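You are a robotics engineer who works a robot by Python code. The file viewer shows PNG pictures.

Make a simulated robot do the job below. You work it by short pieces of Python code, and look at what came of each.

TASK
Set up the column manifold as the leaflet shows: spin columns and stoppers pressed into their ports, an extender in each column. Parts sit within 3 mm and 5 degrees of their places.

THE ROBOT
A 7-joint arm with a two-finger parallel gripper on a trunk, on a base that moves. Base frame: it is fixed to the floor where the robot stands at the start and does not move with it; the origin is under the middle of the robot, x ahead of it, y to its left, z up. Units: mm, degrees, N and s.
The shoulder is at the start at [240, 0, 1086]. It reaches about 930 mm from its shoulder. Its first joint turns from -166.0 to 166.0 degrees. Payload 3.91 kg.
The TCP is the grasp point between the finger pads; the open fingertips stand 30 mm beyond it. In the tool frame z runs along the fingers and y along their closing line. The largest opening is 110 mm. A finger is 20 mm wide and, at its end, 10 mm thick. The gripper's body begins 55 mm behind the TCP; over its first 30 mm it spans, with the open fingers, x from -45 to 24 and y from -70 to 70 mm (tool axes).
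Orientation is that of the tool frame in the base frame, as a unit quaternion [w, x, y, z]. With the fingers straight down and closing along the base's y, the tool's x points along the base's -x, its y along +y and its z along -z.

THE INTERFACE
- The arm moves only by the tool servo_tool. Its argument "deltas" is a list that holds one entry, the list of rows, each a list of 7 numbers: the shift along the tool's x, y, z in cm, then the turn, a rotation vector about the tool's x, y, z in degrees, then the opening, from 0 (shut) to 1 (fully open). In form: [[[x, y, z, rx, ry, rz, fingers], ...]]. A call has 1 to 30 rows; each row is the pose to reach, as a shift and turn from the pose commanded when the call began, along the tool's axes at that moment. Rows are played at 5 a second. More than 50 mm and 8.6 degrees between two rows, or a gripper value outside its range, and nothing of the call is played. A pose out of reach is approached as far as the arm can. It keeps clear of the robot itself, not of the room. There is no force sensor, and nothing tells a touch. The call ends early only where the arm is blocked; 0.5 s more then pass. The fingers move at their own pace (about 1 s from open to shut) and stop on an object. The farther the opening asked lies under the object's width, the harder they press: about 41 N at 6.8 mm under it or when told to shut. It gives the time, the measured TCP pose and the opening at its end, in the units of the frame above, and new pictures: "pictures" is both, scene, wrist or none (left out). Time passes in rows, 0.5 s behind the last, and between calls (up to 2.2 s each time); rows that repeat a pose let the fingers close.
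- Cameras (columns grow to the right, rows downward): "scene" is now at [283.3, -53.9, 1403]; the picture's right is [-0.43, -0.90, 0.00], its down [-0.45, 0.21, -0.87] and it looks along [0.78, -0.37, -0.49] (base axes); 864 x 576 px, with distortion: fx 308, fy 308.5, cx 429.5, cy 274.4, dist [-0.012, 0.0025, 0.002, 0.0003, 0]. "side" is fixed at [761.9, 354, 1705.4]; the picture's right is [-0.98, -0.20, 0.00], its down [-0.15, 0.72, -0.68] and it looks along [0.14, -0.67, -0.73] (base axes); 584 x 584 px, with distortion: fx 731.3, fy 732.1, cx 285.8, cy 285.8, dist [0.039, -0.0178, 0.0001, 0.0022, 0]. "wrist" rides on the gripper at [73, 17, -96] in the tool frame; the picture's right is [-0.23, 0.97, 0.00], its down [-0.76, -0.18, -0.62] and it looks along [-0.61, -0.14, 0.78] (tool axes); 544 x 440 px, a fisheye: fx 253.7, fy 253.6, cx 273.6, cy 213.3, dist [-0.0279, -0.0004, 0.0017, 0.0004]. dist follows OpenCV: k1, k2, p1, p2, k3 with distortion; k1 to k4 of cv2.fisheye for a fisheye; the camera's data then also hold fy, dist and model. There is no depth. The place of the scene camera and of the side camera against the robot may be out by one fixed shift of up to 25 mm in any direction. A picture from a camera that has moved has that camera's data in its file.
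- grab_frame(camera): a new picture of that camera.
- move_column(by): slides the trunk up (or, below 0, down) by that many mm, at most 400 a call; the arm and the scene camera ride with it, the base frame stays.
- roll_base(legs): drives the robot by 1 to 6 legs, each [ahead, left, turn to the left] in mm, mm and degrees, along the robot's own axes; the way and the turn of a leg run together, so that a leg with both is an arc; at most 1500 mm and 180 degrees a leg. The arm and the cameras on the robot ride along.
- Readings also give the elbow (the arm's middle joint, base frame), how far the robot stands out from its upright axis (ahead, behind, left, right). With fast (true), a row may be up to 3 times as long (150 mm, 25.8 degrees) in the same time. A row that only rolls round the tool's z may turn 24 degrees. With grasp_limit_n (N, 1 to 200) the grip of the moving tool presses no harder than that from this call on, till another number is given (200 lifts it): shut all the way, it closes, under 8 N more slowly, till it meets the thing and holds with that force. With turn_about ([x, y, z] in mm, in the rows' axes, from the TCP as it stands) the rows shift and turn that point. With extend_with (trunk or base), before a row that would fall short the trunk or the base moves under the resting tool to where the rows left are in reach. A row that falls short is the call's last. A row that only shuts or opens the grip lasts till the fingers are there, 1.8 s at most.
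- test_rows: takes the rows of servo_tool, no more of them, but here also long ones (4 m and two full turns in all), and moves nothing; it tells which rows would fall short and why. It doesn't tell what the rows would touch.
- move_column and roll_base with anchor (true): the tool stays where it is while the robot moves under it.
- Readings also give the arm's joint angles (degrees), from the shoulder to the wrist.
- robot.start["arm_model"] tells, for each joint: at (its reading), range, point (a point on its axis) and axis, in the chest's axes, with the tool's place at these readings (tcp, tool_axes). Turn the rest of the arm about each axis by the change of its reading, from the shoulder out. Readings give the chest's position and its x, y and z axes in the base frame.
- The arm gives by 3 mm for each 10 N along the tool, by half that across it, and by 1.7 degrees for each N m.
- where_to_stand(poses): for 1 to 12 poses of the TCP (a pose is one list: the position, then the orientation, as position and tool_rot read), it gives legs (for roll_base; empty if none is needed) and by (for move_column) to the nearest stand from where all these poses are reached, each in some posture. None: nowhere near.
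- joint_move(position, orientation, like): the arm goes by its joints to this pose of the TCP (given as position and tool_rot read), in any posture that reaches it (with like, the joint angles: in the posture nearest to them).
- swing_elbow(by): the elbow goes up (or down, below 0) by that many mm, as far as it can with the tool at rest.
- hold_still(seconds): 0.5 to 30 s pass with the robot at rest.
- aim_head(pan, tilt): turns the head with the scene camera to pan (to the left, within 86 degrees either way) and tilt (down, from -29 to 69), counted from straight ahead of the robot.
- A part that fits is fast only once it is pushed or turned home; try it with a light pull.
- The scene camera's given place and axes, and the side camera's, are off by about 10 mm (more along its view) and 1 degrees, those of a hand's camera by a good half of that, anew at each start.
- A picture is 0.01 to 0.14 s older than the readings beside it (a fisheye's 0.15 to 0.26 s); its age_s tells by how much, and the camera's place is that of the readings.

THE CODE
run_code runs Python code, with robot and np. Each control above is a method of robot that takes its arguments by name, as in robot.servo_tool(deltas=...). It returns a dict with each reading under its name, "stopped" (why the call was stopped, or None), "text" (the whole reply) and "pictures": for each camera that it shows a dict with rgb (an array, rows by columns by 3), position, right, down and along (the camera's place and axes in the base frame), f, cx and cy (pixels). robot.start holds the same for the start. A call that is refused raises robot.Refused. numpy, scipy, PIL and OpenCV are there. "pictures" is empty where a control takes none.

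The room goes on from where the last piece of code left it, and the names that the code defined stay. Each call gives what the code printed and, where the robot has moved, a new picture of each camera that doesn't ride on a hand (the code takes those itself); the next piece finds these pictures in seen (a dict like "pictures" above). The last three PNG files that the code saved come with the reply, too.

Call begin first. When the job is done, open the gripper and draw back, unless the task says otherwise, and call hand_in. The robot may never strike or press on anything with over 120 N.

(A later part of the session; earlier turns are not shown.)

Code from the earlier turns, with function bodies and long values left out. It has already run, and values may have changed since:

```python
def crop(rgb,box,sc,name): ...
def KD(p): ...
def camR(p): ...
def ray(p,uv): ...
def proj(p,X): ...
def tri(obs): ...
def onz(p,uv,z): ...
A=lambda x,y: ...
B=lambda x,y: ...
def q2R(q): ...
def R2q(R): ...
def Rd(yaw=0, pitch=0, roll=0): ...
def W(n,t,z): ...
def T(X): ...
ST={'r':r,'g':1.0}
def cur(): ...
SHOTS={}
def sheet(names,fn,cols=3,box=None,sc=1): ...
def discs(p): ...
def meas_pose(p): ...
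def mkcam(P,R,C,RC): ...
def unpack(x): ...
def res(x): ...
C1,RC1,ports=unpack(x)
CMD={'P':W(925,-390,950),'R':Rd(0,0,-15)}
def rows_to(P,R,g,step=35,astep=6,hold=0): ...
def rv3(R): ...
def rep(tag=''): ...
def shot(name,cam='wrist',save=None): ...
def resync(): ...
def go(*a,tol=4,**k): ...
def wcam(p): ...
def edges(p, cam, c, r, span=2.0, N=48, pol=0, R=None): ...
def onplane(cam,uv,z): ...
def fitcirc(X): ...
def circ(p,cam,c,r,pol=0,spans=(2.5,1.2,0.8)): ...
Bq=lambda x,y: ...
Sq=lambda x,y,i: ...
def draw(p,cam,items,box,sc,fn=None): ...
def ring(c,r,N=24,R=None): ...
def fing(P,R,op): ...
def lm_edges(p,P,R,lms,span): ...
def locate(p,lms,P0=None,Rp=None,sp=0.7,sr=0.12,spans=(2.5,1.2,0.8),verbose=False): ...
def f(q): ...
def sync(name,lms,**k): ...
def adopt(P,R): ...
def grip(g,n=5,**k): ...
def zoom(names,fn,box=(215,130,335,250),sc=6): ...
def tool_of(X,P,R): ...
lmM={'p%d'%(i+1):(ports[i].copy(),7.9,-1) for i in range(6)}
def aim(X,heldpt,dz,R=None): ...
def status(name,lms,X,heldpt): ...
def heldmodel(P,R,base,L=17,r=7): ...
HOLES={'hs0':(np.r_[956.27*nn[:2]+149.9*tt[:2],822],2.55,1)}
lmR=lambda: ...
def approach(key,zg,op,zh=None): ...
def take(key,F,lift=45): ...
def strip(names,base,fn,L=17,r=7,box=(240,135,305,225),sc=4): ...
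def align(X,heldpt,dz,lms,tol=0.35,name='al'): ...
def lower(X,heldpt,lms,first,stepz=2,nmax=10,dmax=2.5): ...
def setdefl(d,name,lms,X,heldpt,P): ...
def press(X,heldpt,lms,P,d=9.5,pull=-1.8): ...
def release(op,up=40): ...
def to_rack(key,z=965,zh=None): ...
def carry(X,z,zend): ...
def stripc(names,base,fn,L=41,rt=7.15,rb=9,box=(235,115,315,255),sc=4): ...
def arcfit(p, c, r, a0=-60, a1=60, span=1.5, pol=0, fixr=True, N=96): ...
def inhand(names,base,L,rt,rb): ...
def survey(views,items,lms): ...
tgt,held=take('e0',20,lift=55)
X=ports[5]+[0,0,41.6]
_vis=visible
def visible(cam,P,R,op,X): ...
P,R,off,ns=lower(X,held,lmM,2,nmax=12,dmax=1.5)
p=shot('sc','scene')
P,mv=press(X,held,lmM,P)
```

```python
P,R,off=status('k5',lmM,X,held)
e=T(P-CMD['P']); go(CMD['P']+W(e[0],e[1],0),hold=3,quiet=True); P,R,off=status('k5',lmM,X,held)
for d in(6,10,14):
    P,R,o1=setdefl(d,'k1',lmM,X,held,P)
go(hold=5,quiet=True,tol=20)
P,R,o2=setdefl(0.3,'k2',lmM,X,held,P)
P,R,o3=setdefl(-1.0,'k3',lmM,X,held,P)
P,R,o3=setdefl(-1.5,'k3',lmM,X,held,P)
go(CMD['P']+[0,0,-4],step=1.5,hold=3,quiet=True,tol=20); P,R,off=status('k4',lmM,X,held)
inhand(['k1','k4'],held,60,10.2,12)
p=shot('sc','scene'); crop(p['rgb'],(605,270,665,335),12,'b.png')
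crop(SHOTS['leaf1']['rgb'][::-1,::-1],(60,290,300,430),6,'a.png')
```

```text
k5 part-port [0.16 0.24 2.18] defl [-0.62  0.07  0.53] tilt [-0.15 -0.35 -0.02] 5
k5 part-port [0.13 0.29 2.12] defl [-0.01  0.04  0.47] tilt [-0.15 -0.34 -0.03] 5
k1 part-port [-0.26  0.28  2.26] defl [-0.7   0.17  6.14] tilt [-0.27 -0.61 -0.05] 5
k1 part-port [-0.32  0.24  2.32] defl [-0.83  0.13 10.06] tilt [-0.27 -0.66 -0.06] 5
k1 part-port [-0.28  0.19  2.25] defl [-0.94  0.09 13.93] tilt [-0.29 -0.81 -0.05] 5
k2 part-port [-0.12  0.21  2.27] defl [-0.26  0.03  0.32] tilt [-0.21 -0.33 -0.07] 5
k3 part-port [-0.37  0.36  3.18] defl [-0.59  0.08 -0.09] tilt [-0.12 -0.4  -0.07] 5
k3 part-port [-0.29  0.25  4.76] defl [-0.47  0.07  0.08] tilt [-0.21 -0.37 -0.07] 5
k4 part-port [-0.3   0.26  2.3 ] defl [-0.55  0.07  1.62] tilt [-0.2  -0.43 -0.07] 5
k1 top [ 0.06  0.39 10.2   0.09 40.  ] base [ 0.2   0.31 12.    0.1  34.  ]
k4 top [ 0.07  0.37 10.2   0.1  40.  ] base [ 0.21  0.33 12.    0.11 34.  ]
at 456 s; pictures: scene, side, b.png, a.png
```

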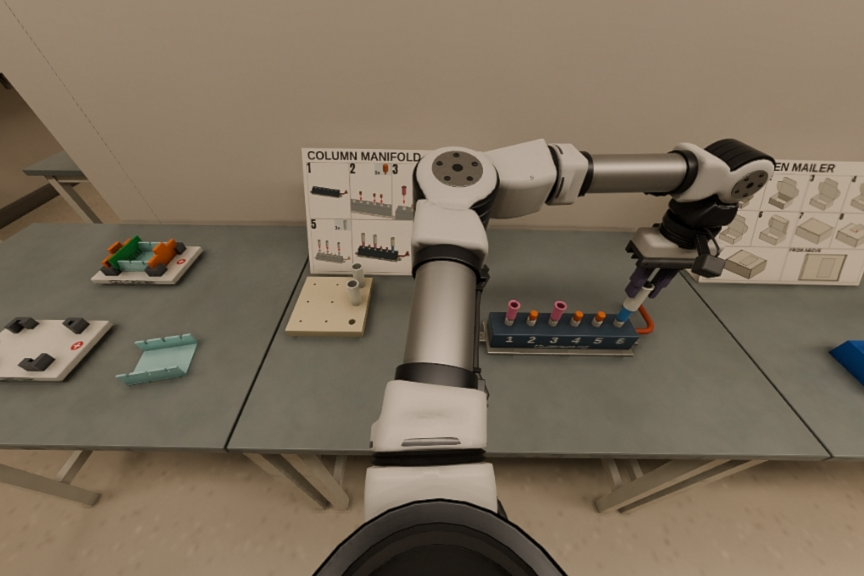

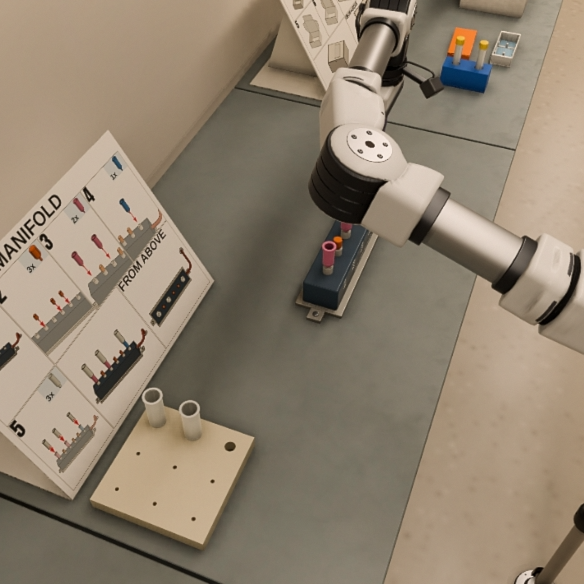

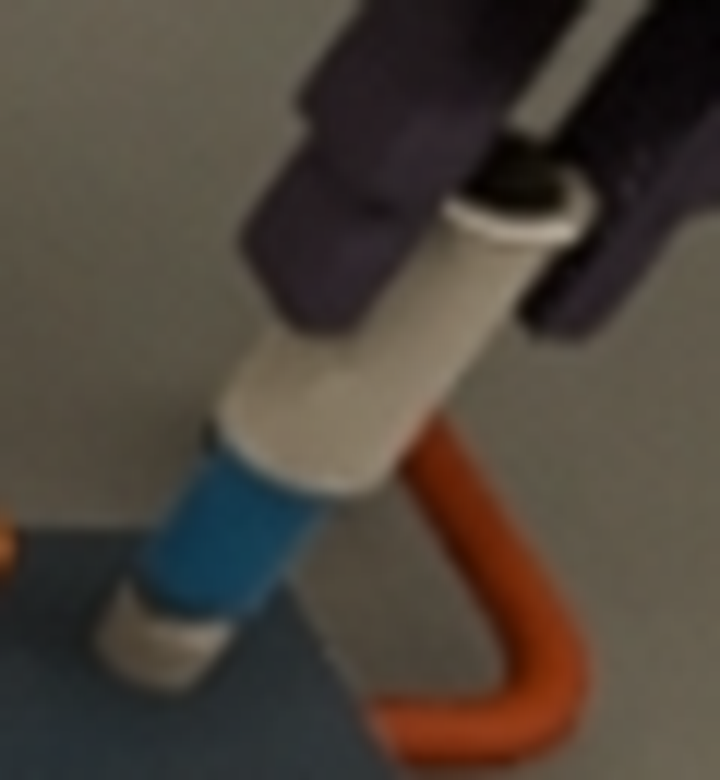

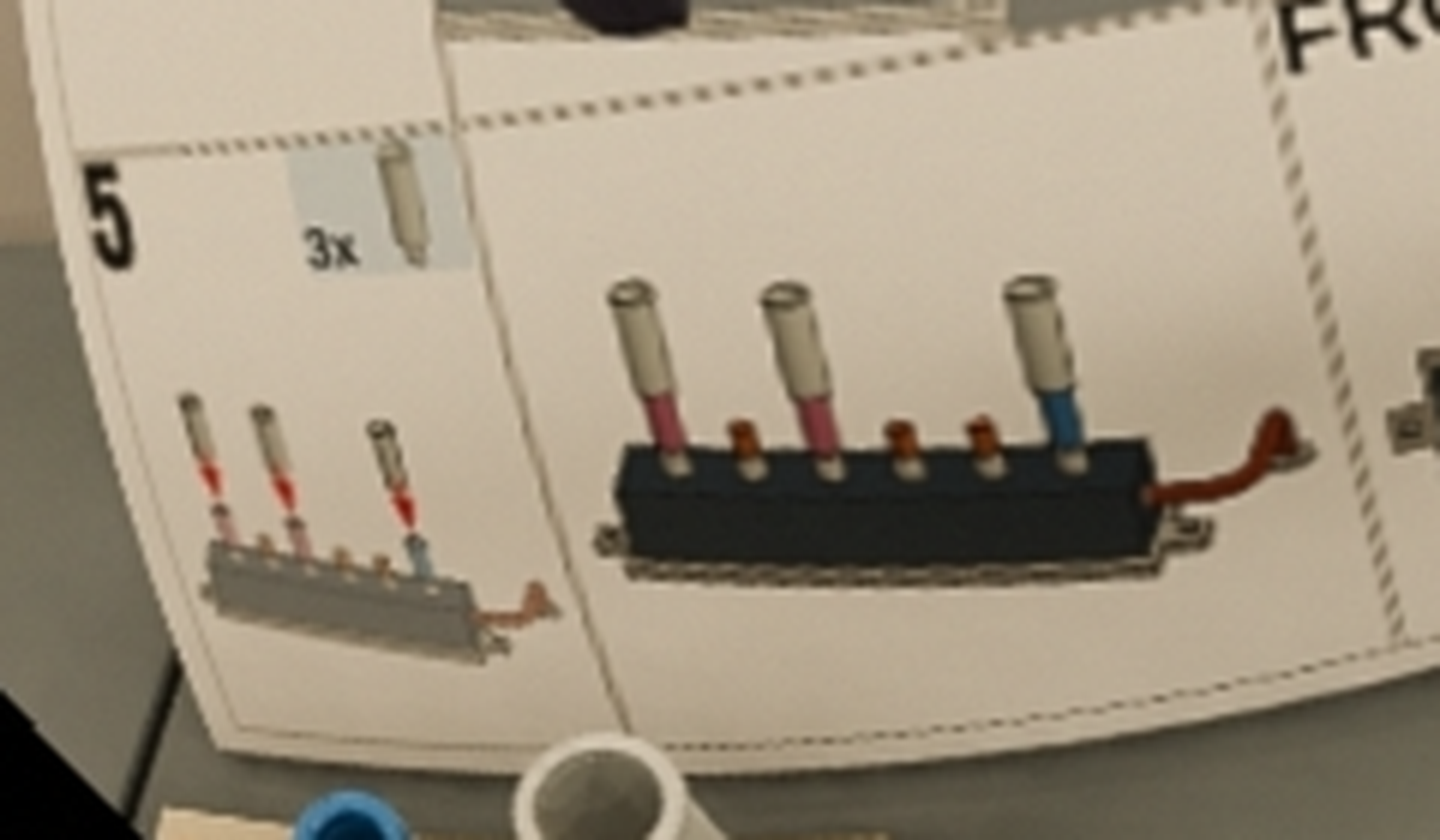

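```python
P,R,off=setdefl(0.7,'k5',lmM,X,held,P)
ST['cyl']=None
release(38,up=55)
del lmM['t6'],lmM['o6']
p,P,R=sync('d0',lmM); cam=mkcam(P,R,C1,RC1)
o=circ(p,cam,ports[5]+[0,0,103],10.2,pol=1,spans=(2,1,.8)); print('ext6 top',T(o[0]-ports[5]),o[1:])
crop(p['rgb'],(150,60,450,240),4,'a.png')
to_rack('e1',z=1035)
approach('e1',885,38)
tgt,held=take('e1',20,lift=55)
HOLES['he1']=(np.r_[tgt[:2],822],7.3,1)
X=ports[2]+[0,0,41.6]; carry(X,1035,1020)
inhand(['h2','g0','g1','g2','g3','g4','g5'],held,60,10.2,12)
stripc(['h2','g0','g2','g5'],held,'s1.png',L=60,rt=10.2,rb=12,box=(225,95,325,265),sc=4)
```

```text
k5 part-port [-0.33  0.29  2.27] defl [-0.58  0.1   0.67] tilt [-0.21 -0.44 -0.09] 5
grip t 458.1 cmd [ 933.76 -504.94  976.44] err [-0.95  0.86 -0.44] rot err [-0.08 -0.35 -0.13] open 37.6 stop None
d0 true-cmd [-0.51 -0.3  -0.34] [-0.19 -0.41 -0.11] true [ 933.25 -505.23 1031.09] [-0.19 -0.41 -0.11] ['t2', 't4', 't5', 't3', 't1']
ext6 top [  0.18   0.28 103.  ] (np.float64(10.301310482120359), np.float64(0.09680388886698132), 48)
 t 466.3 cmd [1010.98   40.1   932.12] err [-2.82 -0.75  1.08] rot err [-0.08 -0.35 -0.13] open 37.6 stop None
h0 true-cmd [-2.27 -0.13  0.08] [-0.17 -0.44 -0.07] true [1008.72   39.97  932.21] [-0.17 -0.44 -0.07] ['e1', 'e2', 'hs0', 'hs1', 'hs2', 'hc0', 'hc1', 'he0']
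h1 true-cmd [-0.05 -0.02 -0.25] [-0.17 -0.47 -0.07] true [1010.93   40.08  915.87] [-0.17 -0.47 -0.07] ['e1', 'e2', 'hs0', 'hs1', 'hs2', 'hc0', 'hc1', 'he0']
h2 true-cmd [ 0.7 -0.3 -0.1] [-0.12 -0.41 -0.08] true [1011.71   39.82  885.06] [-0.12 -0.41 -0.08] ['e1', 'hs0', 'hs1', 'hs2', 'hc0', 'hc1', 'he0']
h2 true-cmd [ 1.33 -0.49 -0.01] [-0.07 -0.4  -0.07] true [1011.83   39.83  885.1 ] [-0.07 -0.4  -0.07] ['e1', 'hs0', 'hs1', 'hs2', 'hc0', 'hc1', 'he0']
grip t 472.2 cmd [1010.5    40.31  885.11] err [0.75 0.51 0.69] rot err [-0.08 -0.35 -0.13] open 26.2 stop None
g0 true-cmd [ 1.35 -0.47 -0.08] [-0.06 -0.39 -0.06] true [1011.85   39.84  885.04] [-0.06 -0.39 -0.06] ['hs0', 'hs1', 'hs2', 'hc0', 'hc1', 'hc2', 'he0']
base in tool [ 1.31  0.73 63.03] top [0.89 0.66 2.91]
 t 483.6 cmd [ 933.86 -372.48 1020.  ] err [1.4  0.42 1.  ] rot err [-0.12  0.1  -0.13] open 26.2 stop None
h2 top [ 0.9   0.64 10.2   0.09 40.  ] base [ 1.15  0.62 12.    0.1  29.  ]
g0 top [ 0.88  0.45 10.2   0.1  40.  ] base [ 1.09  0.91 12.    0.1  30.  ]
g1 top [ 0.87  0.47 10.2   0.09 40.  ] base [ 0.94  0.88 12.    0.18 32.  ]
g2 top [ 0.86  0.46 10.2   0.09 40.  ] base [ 1.09  1.05 12.    0.13 30.  ]
g3 top [ 0.85  0.44 10.2   0.1  40.  ] base [ 1.17  0.95 12.    0.1  34.  ]
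g4 top [ 0.86  0.46 10.2   0.09 40.  ] base [ 1.02  0.89 12.    0.09 34.  ]
g5 top [ 0.86  0.45 10.2   0.1  40.  ] base [ 1.14  0.84 12.    0.09 34.  ]
at 484 s; pictures: scene, side, a.png, s1.png
```

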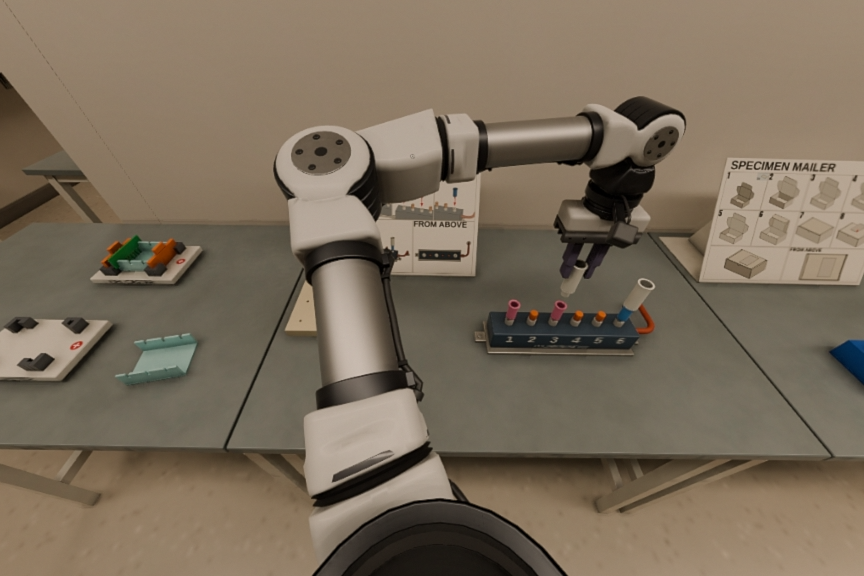

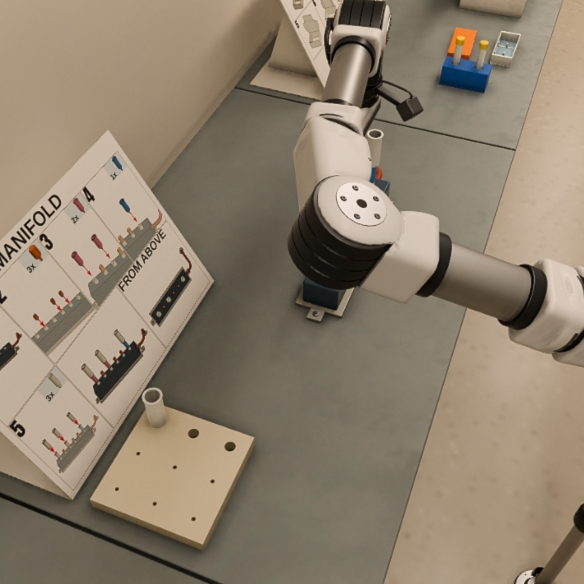

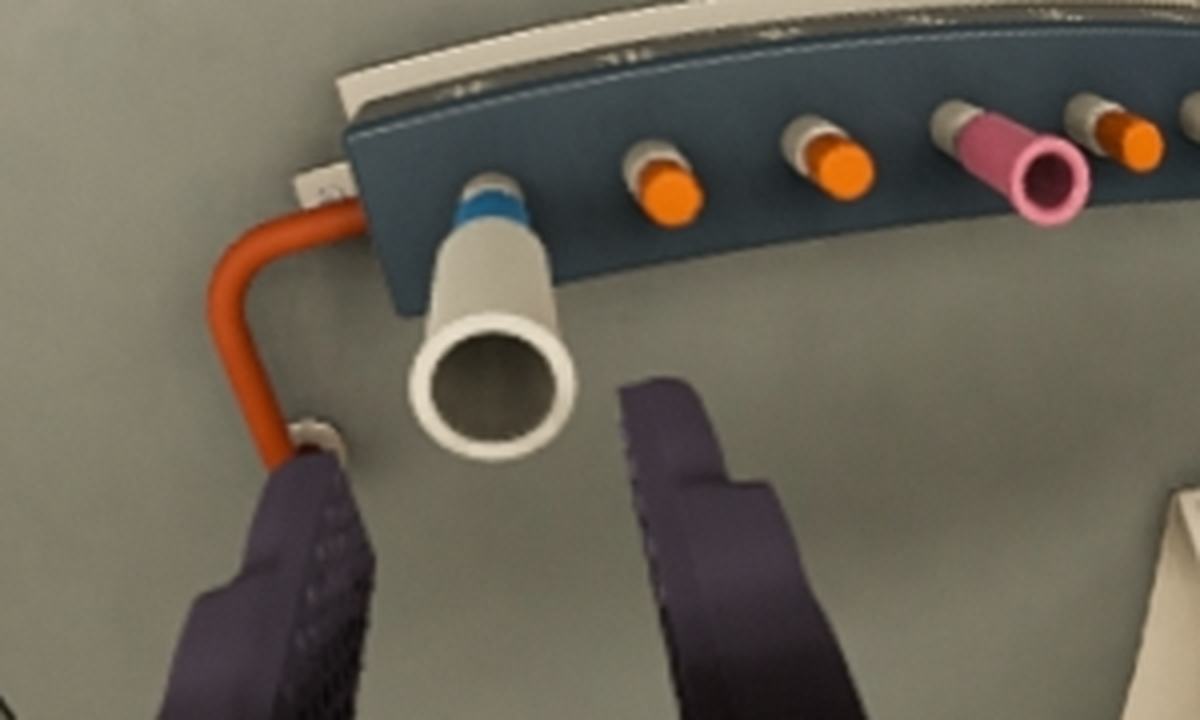

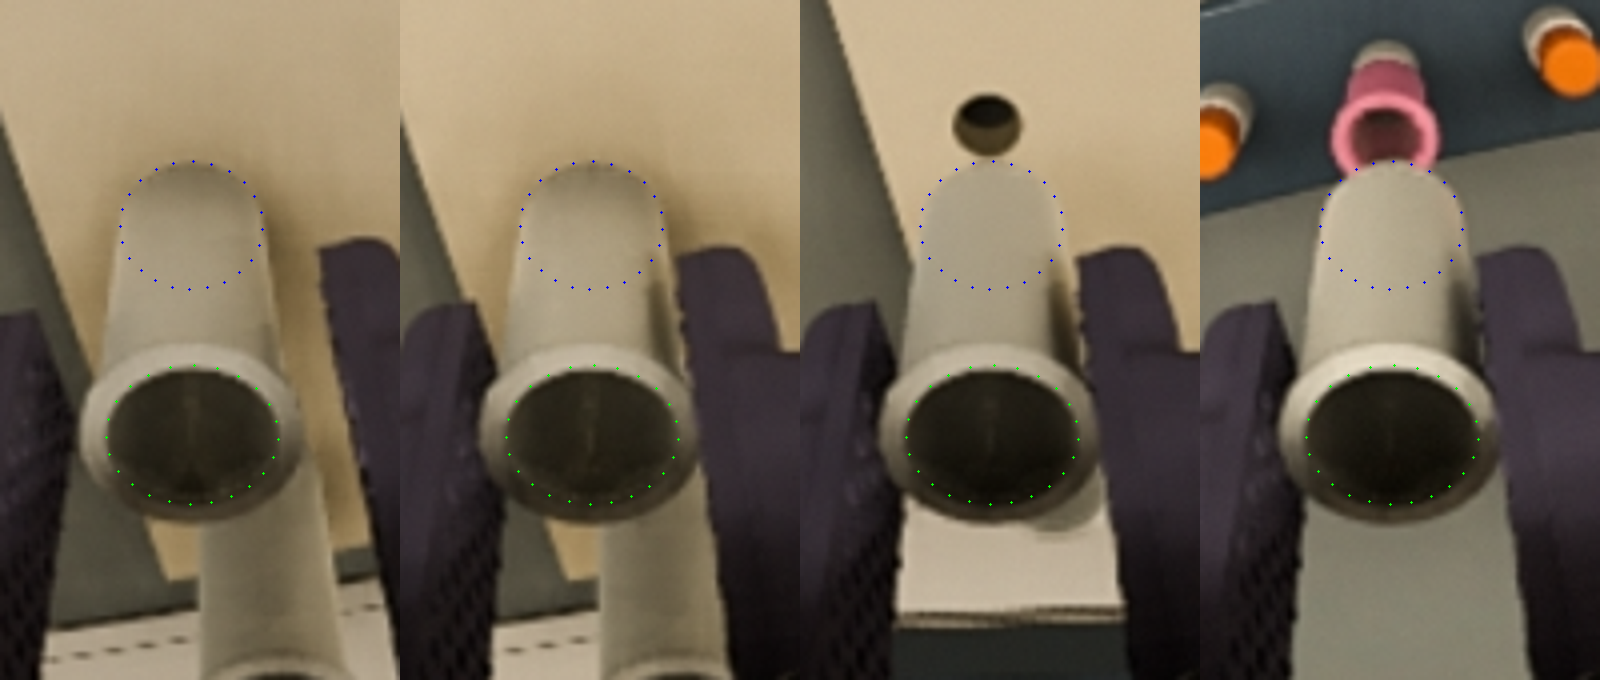

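```python
held=np.array([1.25,0.85,63.0]); ST['cyl']=held
lmM['o3']=(X.copy(),10.9,0)
P,R,off=align(X,held,22,lmM,tol=0.5)
P,R,off,ns=lower(X,held,lmM,3,nmax=12,dmax=1.5)
if off[2]<2.8:
    P,mv=press(X,held,lmM,P,d=8.5,pull=-1.3); ns+=['k5']
stripc(['al']+ns[-4:],held,'s2.png',L=60,rt=10.2,rb=12,box=(225,95,325,265),sc=3.5)
```

```text
i0 true-cmd [ 1.71  0.62 -0.07] [-0.06  0.04 -0.08] true [ 935.57 -371.86 1019.93] [-0.06  0.04 -0.08] ['t2', 't4', 't5', 't3', 't1', 'o3']
al part-port [ 0.24 -1.06 22.52] defl [ 0.23 -1.    0.52] tilt [-0.06 -0.   -0.06] 6
al part-port [ 0.67  0.35 22.43] defl [ 0.91 -0.14  0.43] tilt [-0.14  0.09 -0.04] 6
al part-port [-0.55 -0.96 21.51] defl [ 0.04 -1.29 -0.49] tilt [-0.09  0.05 -0.07] 6
al part-port [ 0.49  0.27 22.53] defl [ 0.72 -0.62  0.53] tilt [-0.1   0.01 -0.05] 6
al part-port [-0.5   0.25 22.45] defl [ 0.07 -0.5   0.45] tilt [-0.08  0.05 -0.05] 6
j0 part-port [-0.41  0.16 19.01] defl [ 0.12 -0.55  0.01] tilt [-0.11  0.02 -0.06] 5
j1 part-port [-0.4   0.13 17.54] defl [ 0.17 -0.62  0.54] tilt [-0.08  0.06 -0.02] 5
j2 part-port [-0.24  0.2  14.98] defl [ 0.32 -0.5  -0.02] tilt [-0.13  0.05 -0.02] 5
j3 part-port [-0.26  0.27 12.9 ] defl [ 0.27 -0.4  -0.1 ] tilt [-0.16  0.02 -0.07] 5
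j4 part-port [-0.25  0.33 10.76] defl [ 0.3  -0.33 -0.24] tilt [-0.16  0.04 -0.07] 5
j5 part-port [-0.23  0.39  8.51] defl [ 0.38 -0.31 -0.49] tilt [-0.13  0.09 -0.04] 4
j6 part-port [-0.17  0.37  6.16] defl [ 0.37 -0.37 -0.84] tilt [-0.09  0.03 -0.02] 4
j7 part-port [-1.02  0.37  4.71] defl [-0.5  -0.3  -0.29] tilt [-0.16  0.01 -0.07] 4
j8 part-port [-0.98  0.35  2.51] defl [-0.48 -0.33 -0.49] tilt [-0.15 -0.   -0.08] 4
j9 part-port [-0.71  0.36  2.49] defl [-0.3  -0.32  1.5 ] tilt [-0.15 -0.08 -0.12] 4
j10 part-port [-0.9   0.32  2.45] defl [-0.54 -0.22  3.45] tilt [-0.28 -0.13 -0.09] 4
grip t 501.3 cmd [ 934.6  -372.49  974.17] err [-1.25  0.9   3.93] rot err [-0.31 -0.37 -0.01] open 25.6 stop None
k0 part-port [-0.87  0.28  2.46] defl [-0.66 -0.12  5.54] tilt [-0.41 -0.27 -0.11] 4
k1 part-port [-0.73  0.26  2.41] defl [-0.62 -0.1   8.45] tilt [-0.43 -0.36 -0.11] 4
k2 part-port [-0.22  0.24  2.56] defl [ 0.17 -0.26  0.45] tilt [-0.32 -0.11 -0.04] 4
k3 part-port [-0.21  0.37  3.79] defl [ 0.2  -0.17 -0.08] tilt [-0.27 -0.09 -0.06] 4
moved under pull 1.2248876898146364
k4 part-port [-0.19  0.2   2.52] defl [-0.14 -0.26  5.96] tilt [-0.34 -0.42 -0.03] 4
k5 part-port [-0.22  0.24  2.51] defl [ 0.06 -0.31  0.49] tilt [-0.26 -0.21 -0.04] 4
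at 510 s; pictures: scene, side, s2.png
```

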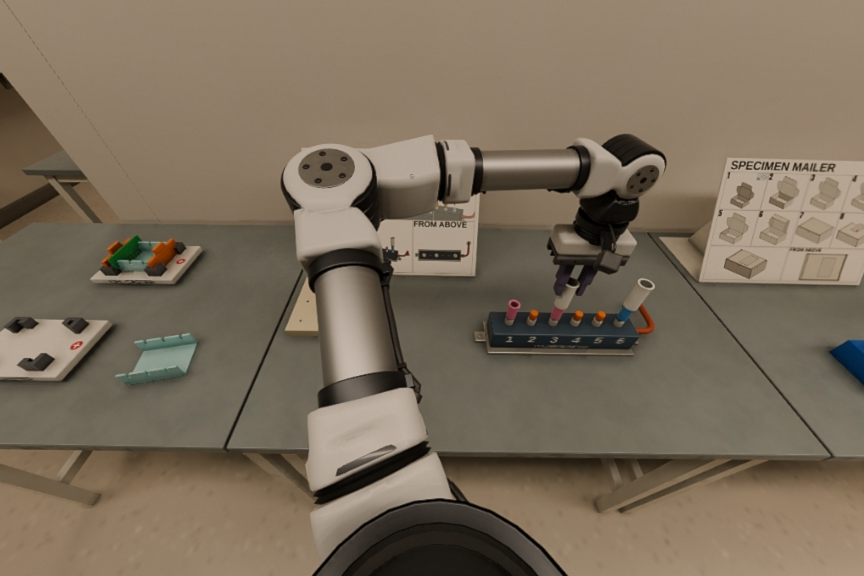

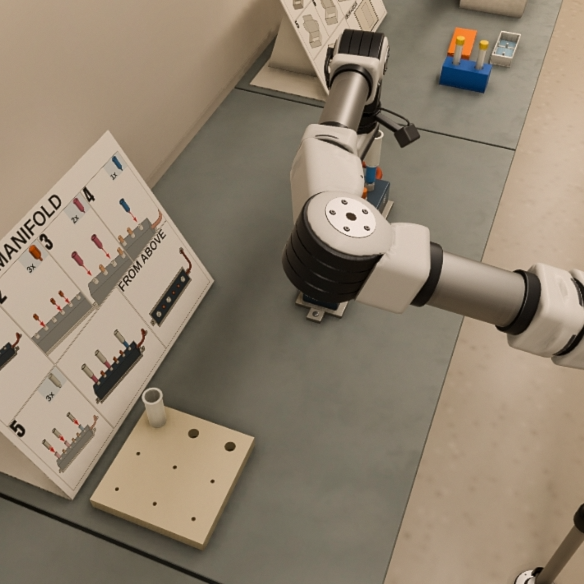

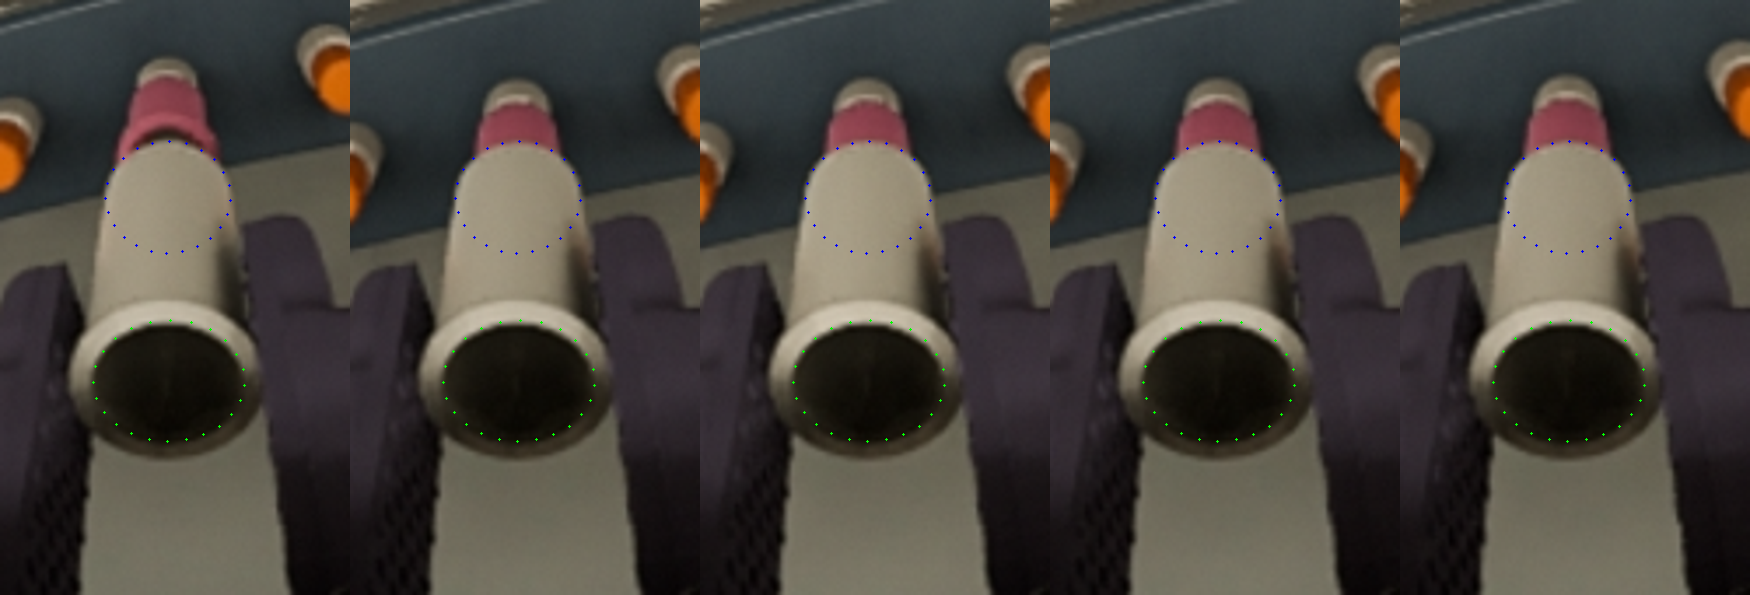

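```python
ST['cyl']=None
release(38,up=55)
del lmM['t3'],lmM['o3']
p,P,R=sync('d0',lmM); cam=mkcam(P,R,C1,RC1)
for i in(2,5):
    o=circ(p,cam,ports[i]+[0,0,103],10.2,pol=1,spans=(2,1,.8)); print('ext top',i+1,T(o[0]-ports[i]),o[1:])
crop(p['rgb'],(60,60,450,260),3.5,'a.png')
to_rack('e2',z=1035)
approach('e2',885,38)
tgt,held=take('e2',20,lift=55)
X=ports[0]+[0,0,41.6]; carry(X,1035,1020)
inhand(['h2','g0','g1','g2','g3','g4','g5'],held,60,10.2,12)
stripc(['h2','g0','g2','g5'],held,'s1.png',L=60,rt=10.2,rb=12,box=(225,95,325,265),sc=4)
```

```text
grip t 511.1 cmd [ 934.6  -372.49  977.2 ] err [ 0.12 -1.09  0.  ] rot err [-0.21 -0.25 -0.13] open 37.6 stop None
d0 true-cmd [-0.18 -0.26 -0.08] [-0.19 -0.28 -0.06] true [ 934.42 -372.75 1032.11] [-0.19 -0.28 -0.06] ['t2', 't4', 't5', 't1']
ext top 3 [  0.36   0.21 103.  ] (np.float64(10.271520179535928), np.float64(0.07772023324194155), 48)
ext top 6 [ -0.02   0.17 103.  ] (np.float64(10.165894796227779), np.float64(0.06589176224921456), 48)
 t 518.7 cmd [1065.84   40.1   932.12] err [-2.27 -2.06 -0.52] rot err [ 0.13 -0.22 -0.01] open 37.6 stop None
h0 true-cmd [-1.36 -0.99 -0.69] [ 0.12 -0.14 -0.02] true [1064.48   39.12  931.43] [ 0.12 -0.14 -0.02] ['e2', 'hs1', 'hs2', 'hc1', 'hc2', 'he0', 'he1']
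h1 true-cmd [0.4  0.15 0.82] [ 0.13 -0.13 -0.05] true [1066.24   40.26  916.94] [ 0.13 -0.13 -0.05] ['e2', 'hs1', 'hs2', 'hc1', 'hc2', 'he1']
h2 true-cmd [0.82 0.23 1.31] [ 0.06 -0.14 -0.04] true [1066.42   40.24  885.82] [ 0.06 -0.14 -0.04] ['e2', 'hs1', 'hs2', 'hc1', 'hc2', 'he1']
h2 true-cmd [0.24 0.31 0.74] [ 0.1  -0.14 -0.03] true [1065.43   40.22  884.67] [ 0.1  -0.14 -0.03] ['e2', 'hs1', 'hs2', 'hc1', 'hc2', 'he1']
grip t 524.8 cmd [1065.19   39.91  883.94] err [ 1.6  -0.58  1.96] rot err [ 0.13 -0.22 -0.01] open 26.0 stop None
g0 true-cmd [0.2  0.29 0.59] [ 0.17 -0.19 -0.04] true [1065.39   40.21  884.53] [ 0.17 -0.19 -0.04] ['hs1', 'hs2', 'hc1', 'hc2', 'he1']
base in tool [-0.24  0.11 62.53] top [-0.44  0.29  2.41]
 t 535.3 cmd [ 933.97 -284.12 1020.  ] err [ 1.03 -0.1   0.4 ] rot err [ 0.13 -0.22 -0.13] open 26.0 stop None
h2 top [-0.15  0.38 10.2   0.01 40.  ] base [-0.25  0.15 12.    0.1  28.  ]
g0 top [-0.1   0.62 10.2   0.07 40.  ] base [-0.19  0.3  12.    0.1  31.  ]
g1 top [-0.09  0.6  10.2   0.09 40.  ] base [-0.23  0.32 12.    0.1  34.  ]
g2 top [-0.12  0.59 10.2   0.01 40.  ] base [-0.17  0.5  12.    0.1  27.  ]
g3 top [-0.12  0.59 10.2   0.09 40.  ] base [ 0.58 -0.63 12.    0.25 31.  ]
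g4 top [-0.12  0.62 10.2   0.09 40.  ] base [-0.25  0.29 12.    0.   34.  ]
g5 top [-0.13  0.62 10.2   0.09 40.  ] base [-0.13  0.3  12.    0.09 34.  ]
at 535 s; pictures: scene, side, a.png, s1.png
```

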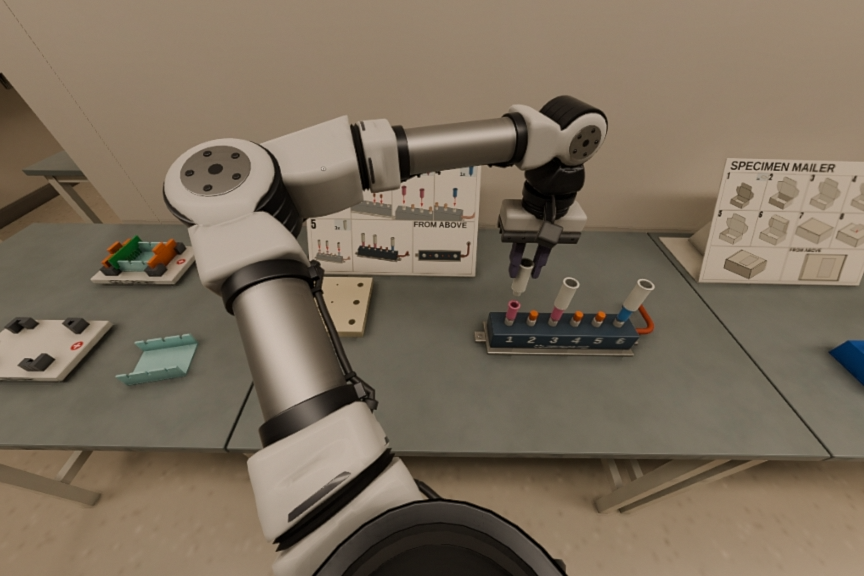

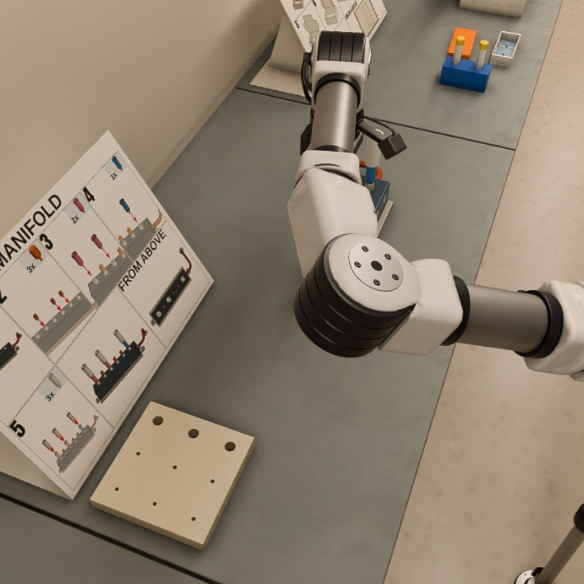

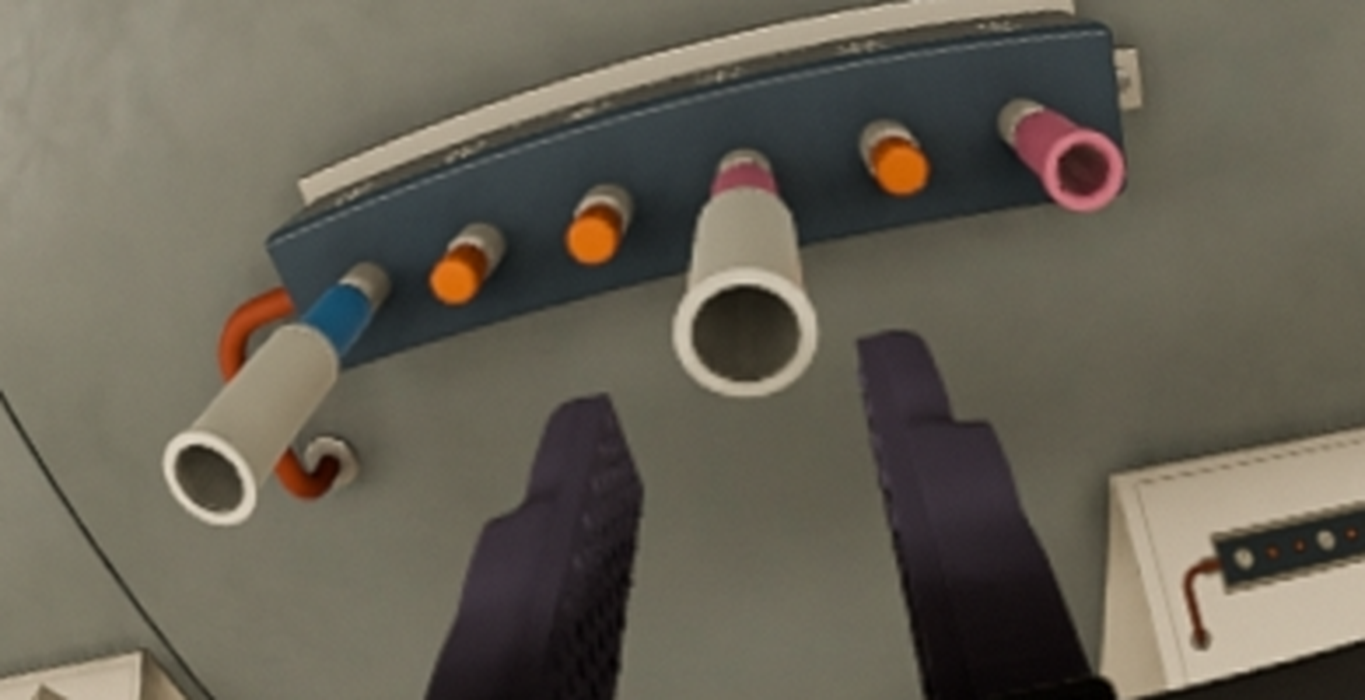

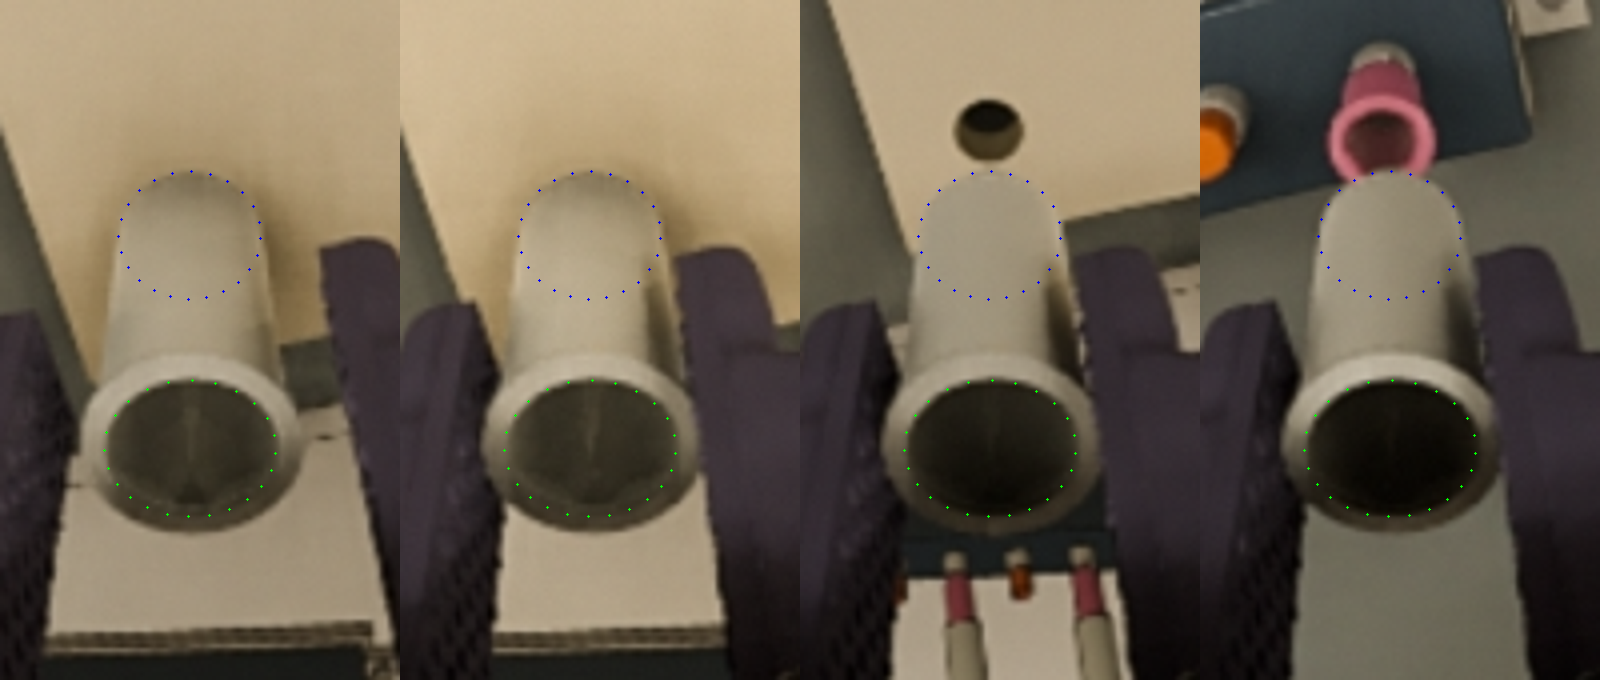

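```python
held=np.array([-0.15,0.15,62.5]); ST['cyl']=held
lmM['o1']=(X.copy(),10.9,0)
lmM['x3']=(ports[2]+W(.2,.2,103.2),10.25,1); lmM['x6']=(ports[5]+W(0,.2,103.2),10.25,1)
lm1={k:v for k,v in lmM.items() if k not in('t5','t4')}
P,R,off=align(X,held,22,lm1,tol=0.55)
draw(SHOTS['al'],mkcam(P,R,C1,RC1),[(ring(c,r_),(0,255,0)) for c,r_,_ in lmM.values()],(40,80,360,290),4,'a.png');
```

```text
i0 true-cmd [0.47 1.22 0.56] [ 0.08 -0.24  0.01] true [ 934.44 -282.91 1020.56] [ 0.08 -0.24  0.01] ['t2', 't1', 'o1', 'x3', 'x6']
al part-port [ 0.2   0.09 21.91] defl [-0.03 -0.03 -0.09] tilt [ 0.11 -0.21  0.03] 5
at 537 s; pictures: scene, side, a.png
```

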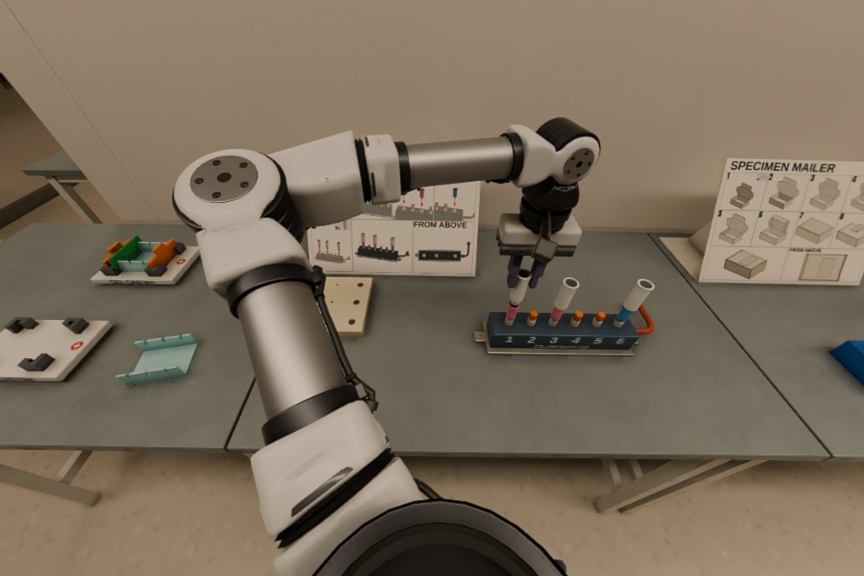

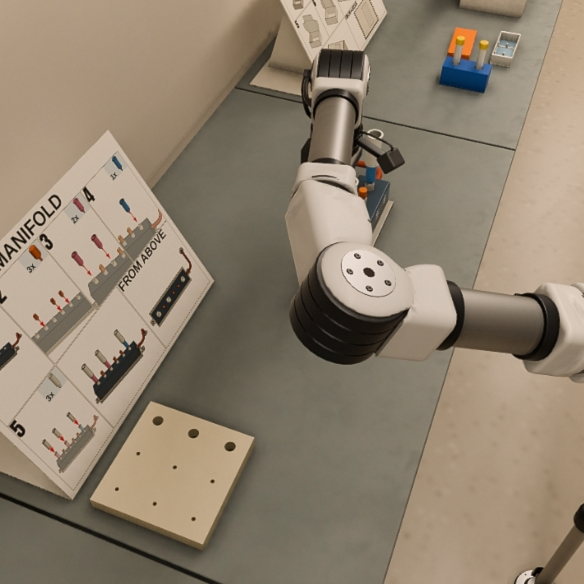

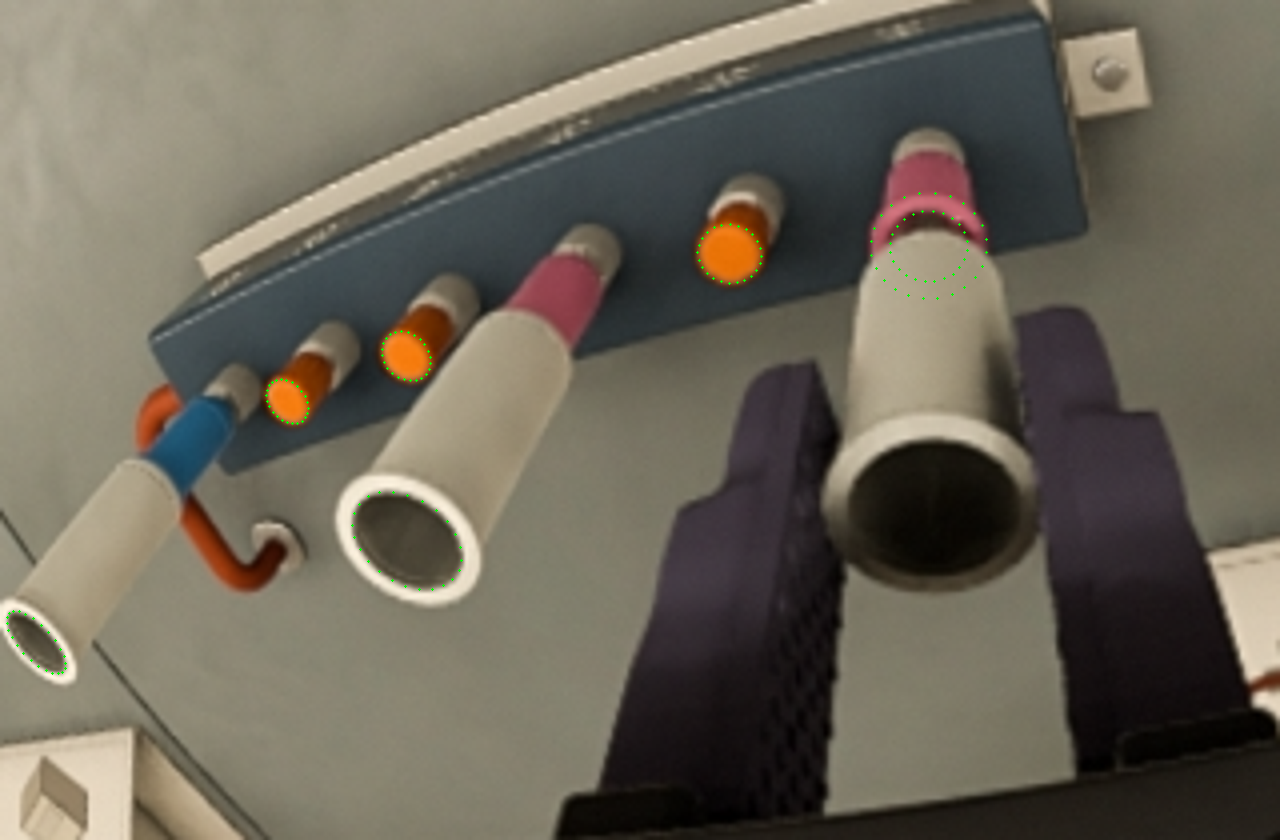

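```python
lm1={k:v for k,v in lmM.items() if k not in('t4','x6')}
P,R,off,ns=lower(X,held,lm1,3,nmax=12,dmax=1.5)
if off[2]<3:
    P,mv=press(X,held,lm1,P,d=8.5,pull=-1.3); ns+=['k5']
stripc(['al']+ns[-4:],held,'s2.png',L=60,rt=10.2,rb=12,box=(225,95,325,265),sc=3.5)
```

```text
j0 part-port [ 0.45  0.08 19.55] defl [0.24 0.   0.55] tilt [ 0.08 -0.19 -0.06] 5
j1 part-port [ 0.4   0.19 17.54] defl [0.13 0.1  0.54] tilt [ 0.08 -0.24 -0.  ] 5
j2 part-port [ 0.31  0.16 15.1 ] defl [0.04 0.1  0.1 ] tilt [ 0.06 -0.25 -0.04] 4
j3 part-port [ 1.14  0.1  13.87] defl [ 0.92 -0.01  0.87] tilt [ 0.1  -0.2  -0.02] 4
j4 part-port [ 1.16  0.04 11.7 ] defl [ 0.95 -0.08  0.7 ] tilt [ 0.11 -0.19 -0.06] 4
j5 part-port [ 1.27 -0.11  9.34] defl [ 1.06 -0.28  0.34] tilt [ 0.15 -0.19 -0.07] 4
j6 part-port [ 0.97 -0.56  7.33] defl [ 0.71 -0.71  0.32] tilt [ 0.14 -0.24 -0.08] 4
j7 part-port [ 0.73 -0.5   5.2 ] defl [ 0.51 -0.58  0.2 ] tilt [ 0.07 -0.21 -0.02] 3
j8 part-port [ 0.76 -0.57  2.98] defl [ 0.49 -0.64 -0.03] tilt [ 0.07 -0.25 -0.  ] 3
j9 part-port [ 0.84 -0.59  2.89] defl [ 0.4  -0.64  1.88] tilt [ 0.05 -0.41 -0.04] 3
grip t 548.3 cmd [ 933.82 -284.27  975.67] err [-0.18 -1.41  1.03] rot err [ 0.14 -0.33 -0.01] open 25.7 stop None
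k0 part-port [ 0.66 -0.72  2.72] defl [-0.05 -0.8   5.36] tilt [ 0.08 -0.65  0.06] 3
k1 part-port [ 0.57 -0.67  2.75] defl [-0.36 -0.77  8.53] tilt [ 0.09 -0.85  0.06] 3
k2 part-port [ 0.63 -0.58  2.93] defl [ 0.19 -0.64  0.48] tilt [ 0.05 -0.4  -0.01] 3
k3 part-port [ 1.03 -0.45  3.98] defl [ 0.89 -0.57 -0.24] tilt [ 0.11 -0.13 -0.04] 3
moved under pull 1.058032107851659
k4 part-port [ 1.18 -0.53  2.73] defl [ 0.44 -0.59  5.97] tilt [ 0.06 -0.68  0.08] 3
k5 part-port [ 0.97 -0.29  2.9 ] defl [ 0.54 -0.36  0.67] tilt [ 0.07 -0.39  0.05] 3
at 557 s; pictures: scene, side, s2.png
```

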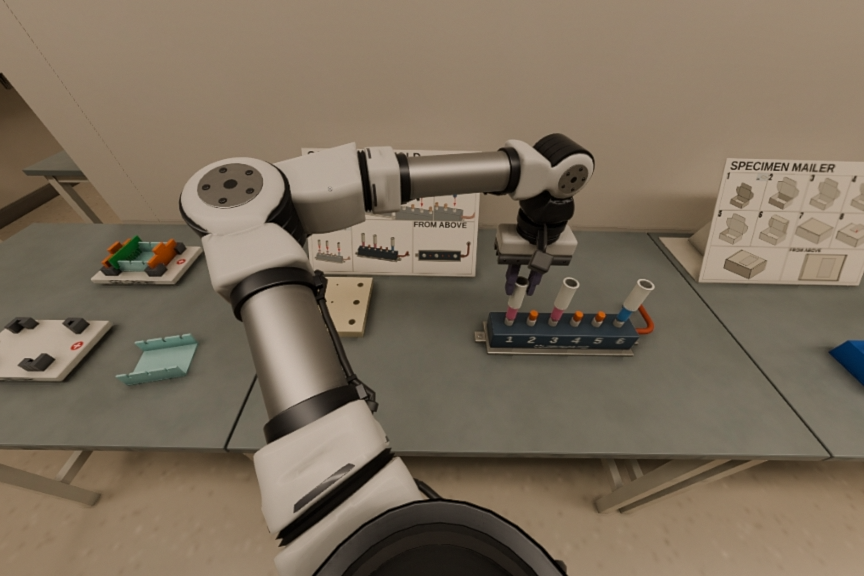

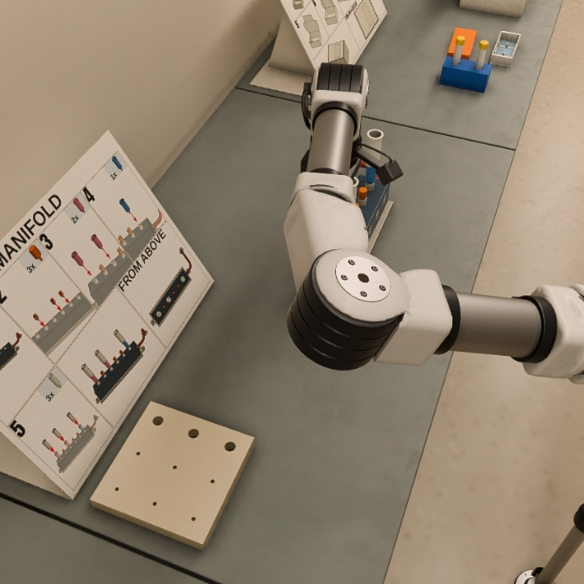

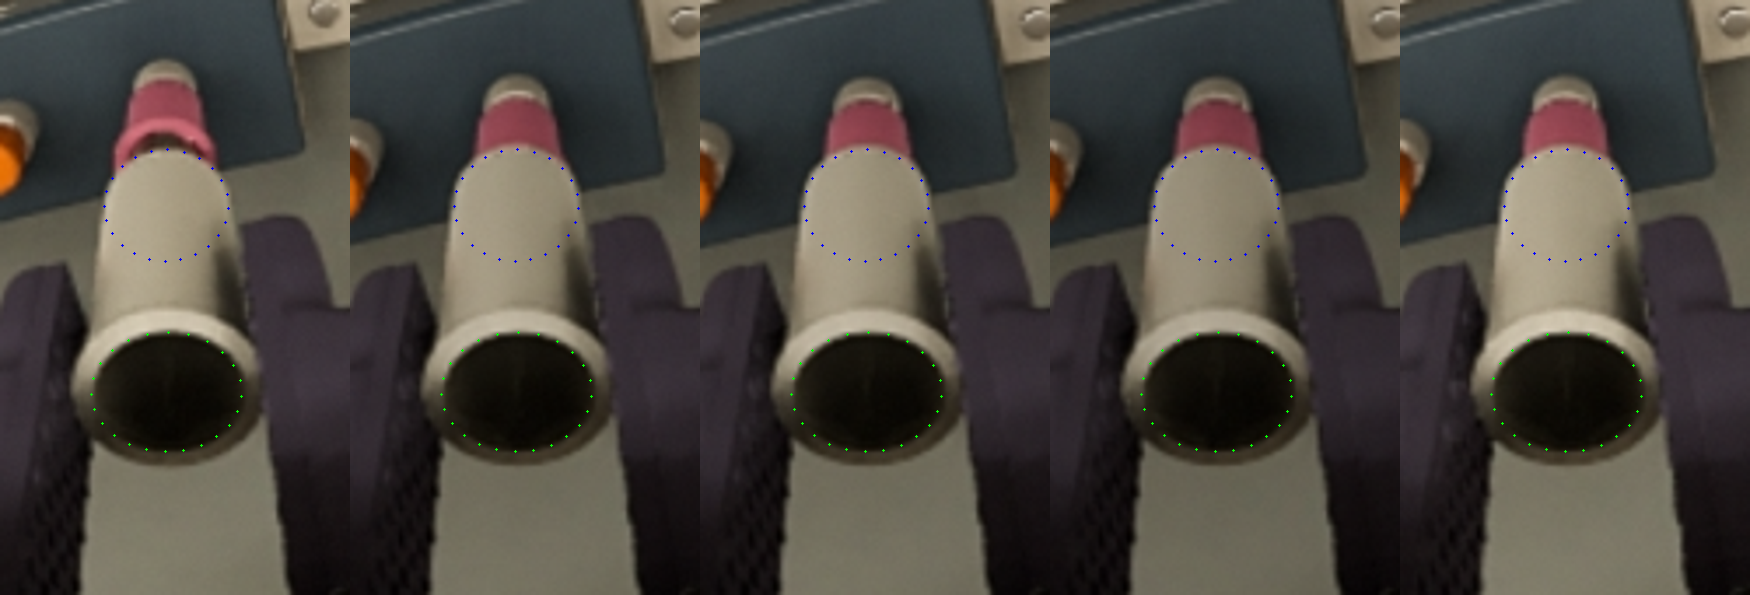

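```python
ST['cyl']=None
release(38,up=60)
del lmM['t1'],lmM['o1']
lmM['x1']=(ports[0]+W(0,0,103.2),10.25,1)
o=survey([(934,-300,1040,0,0,0),(934,-400,1040,0,0,0),(934,-490,1040,0,0,0),(995,-450,1040,0,0,0),(995,-340,1040,0,0,0),(960,-390,1070,0,0,0)],dict(lmM),lmM)
sheet(['v0','v1','v3','v4'],'a.png',2,(60,20,500,260),2)
print(robot.test_rows(deltas=[rows_to(W(830,-390,1050),Rd(pitch=30),1,step=1000,astep=90)+rows_to(W(820,-395,925),Rd(pitch=50),1,step=1000,astep=90)])['text'])
```

```text
grip t 558.3 cmd [ 933.82 -284.27  976.9 ] err [0.54 0.24 0.3 ] rot err [ 0.03 -0.34 -0.01] open 37.5 stop None
t2 [-0.32  0.02 18.25] [0.2, 0.1, 0.2, 0.6, 0.1]
t4 [-0.06 -0.29 17.68] [0.2, 0.2, 0.4, 0.9, 0.1]
t5 [-0.09  0.31 18.43] [0.1, 0.2, 0.2, 0.4, 0.2, 0.1]
x3 [  0.14   0.27 103.16] [0.1, 0.0, 0.0, 0.1, 0.1, 0.0]
x6 [  0.03   0.17 103.2 ] [0.0, 0.0, 0.0, 0.1, 0.0, 0.0]
x1 [  0.18  -0.06 103.15] [0.1, 0.0, 0.0, 0.0, 0.1]
every row is in reach
at 569 s; pictures: scene, side, a.png
```

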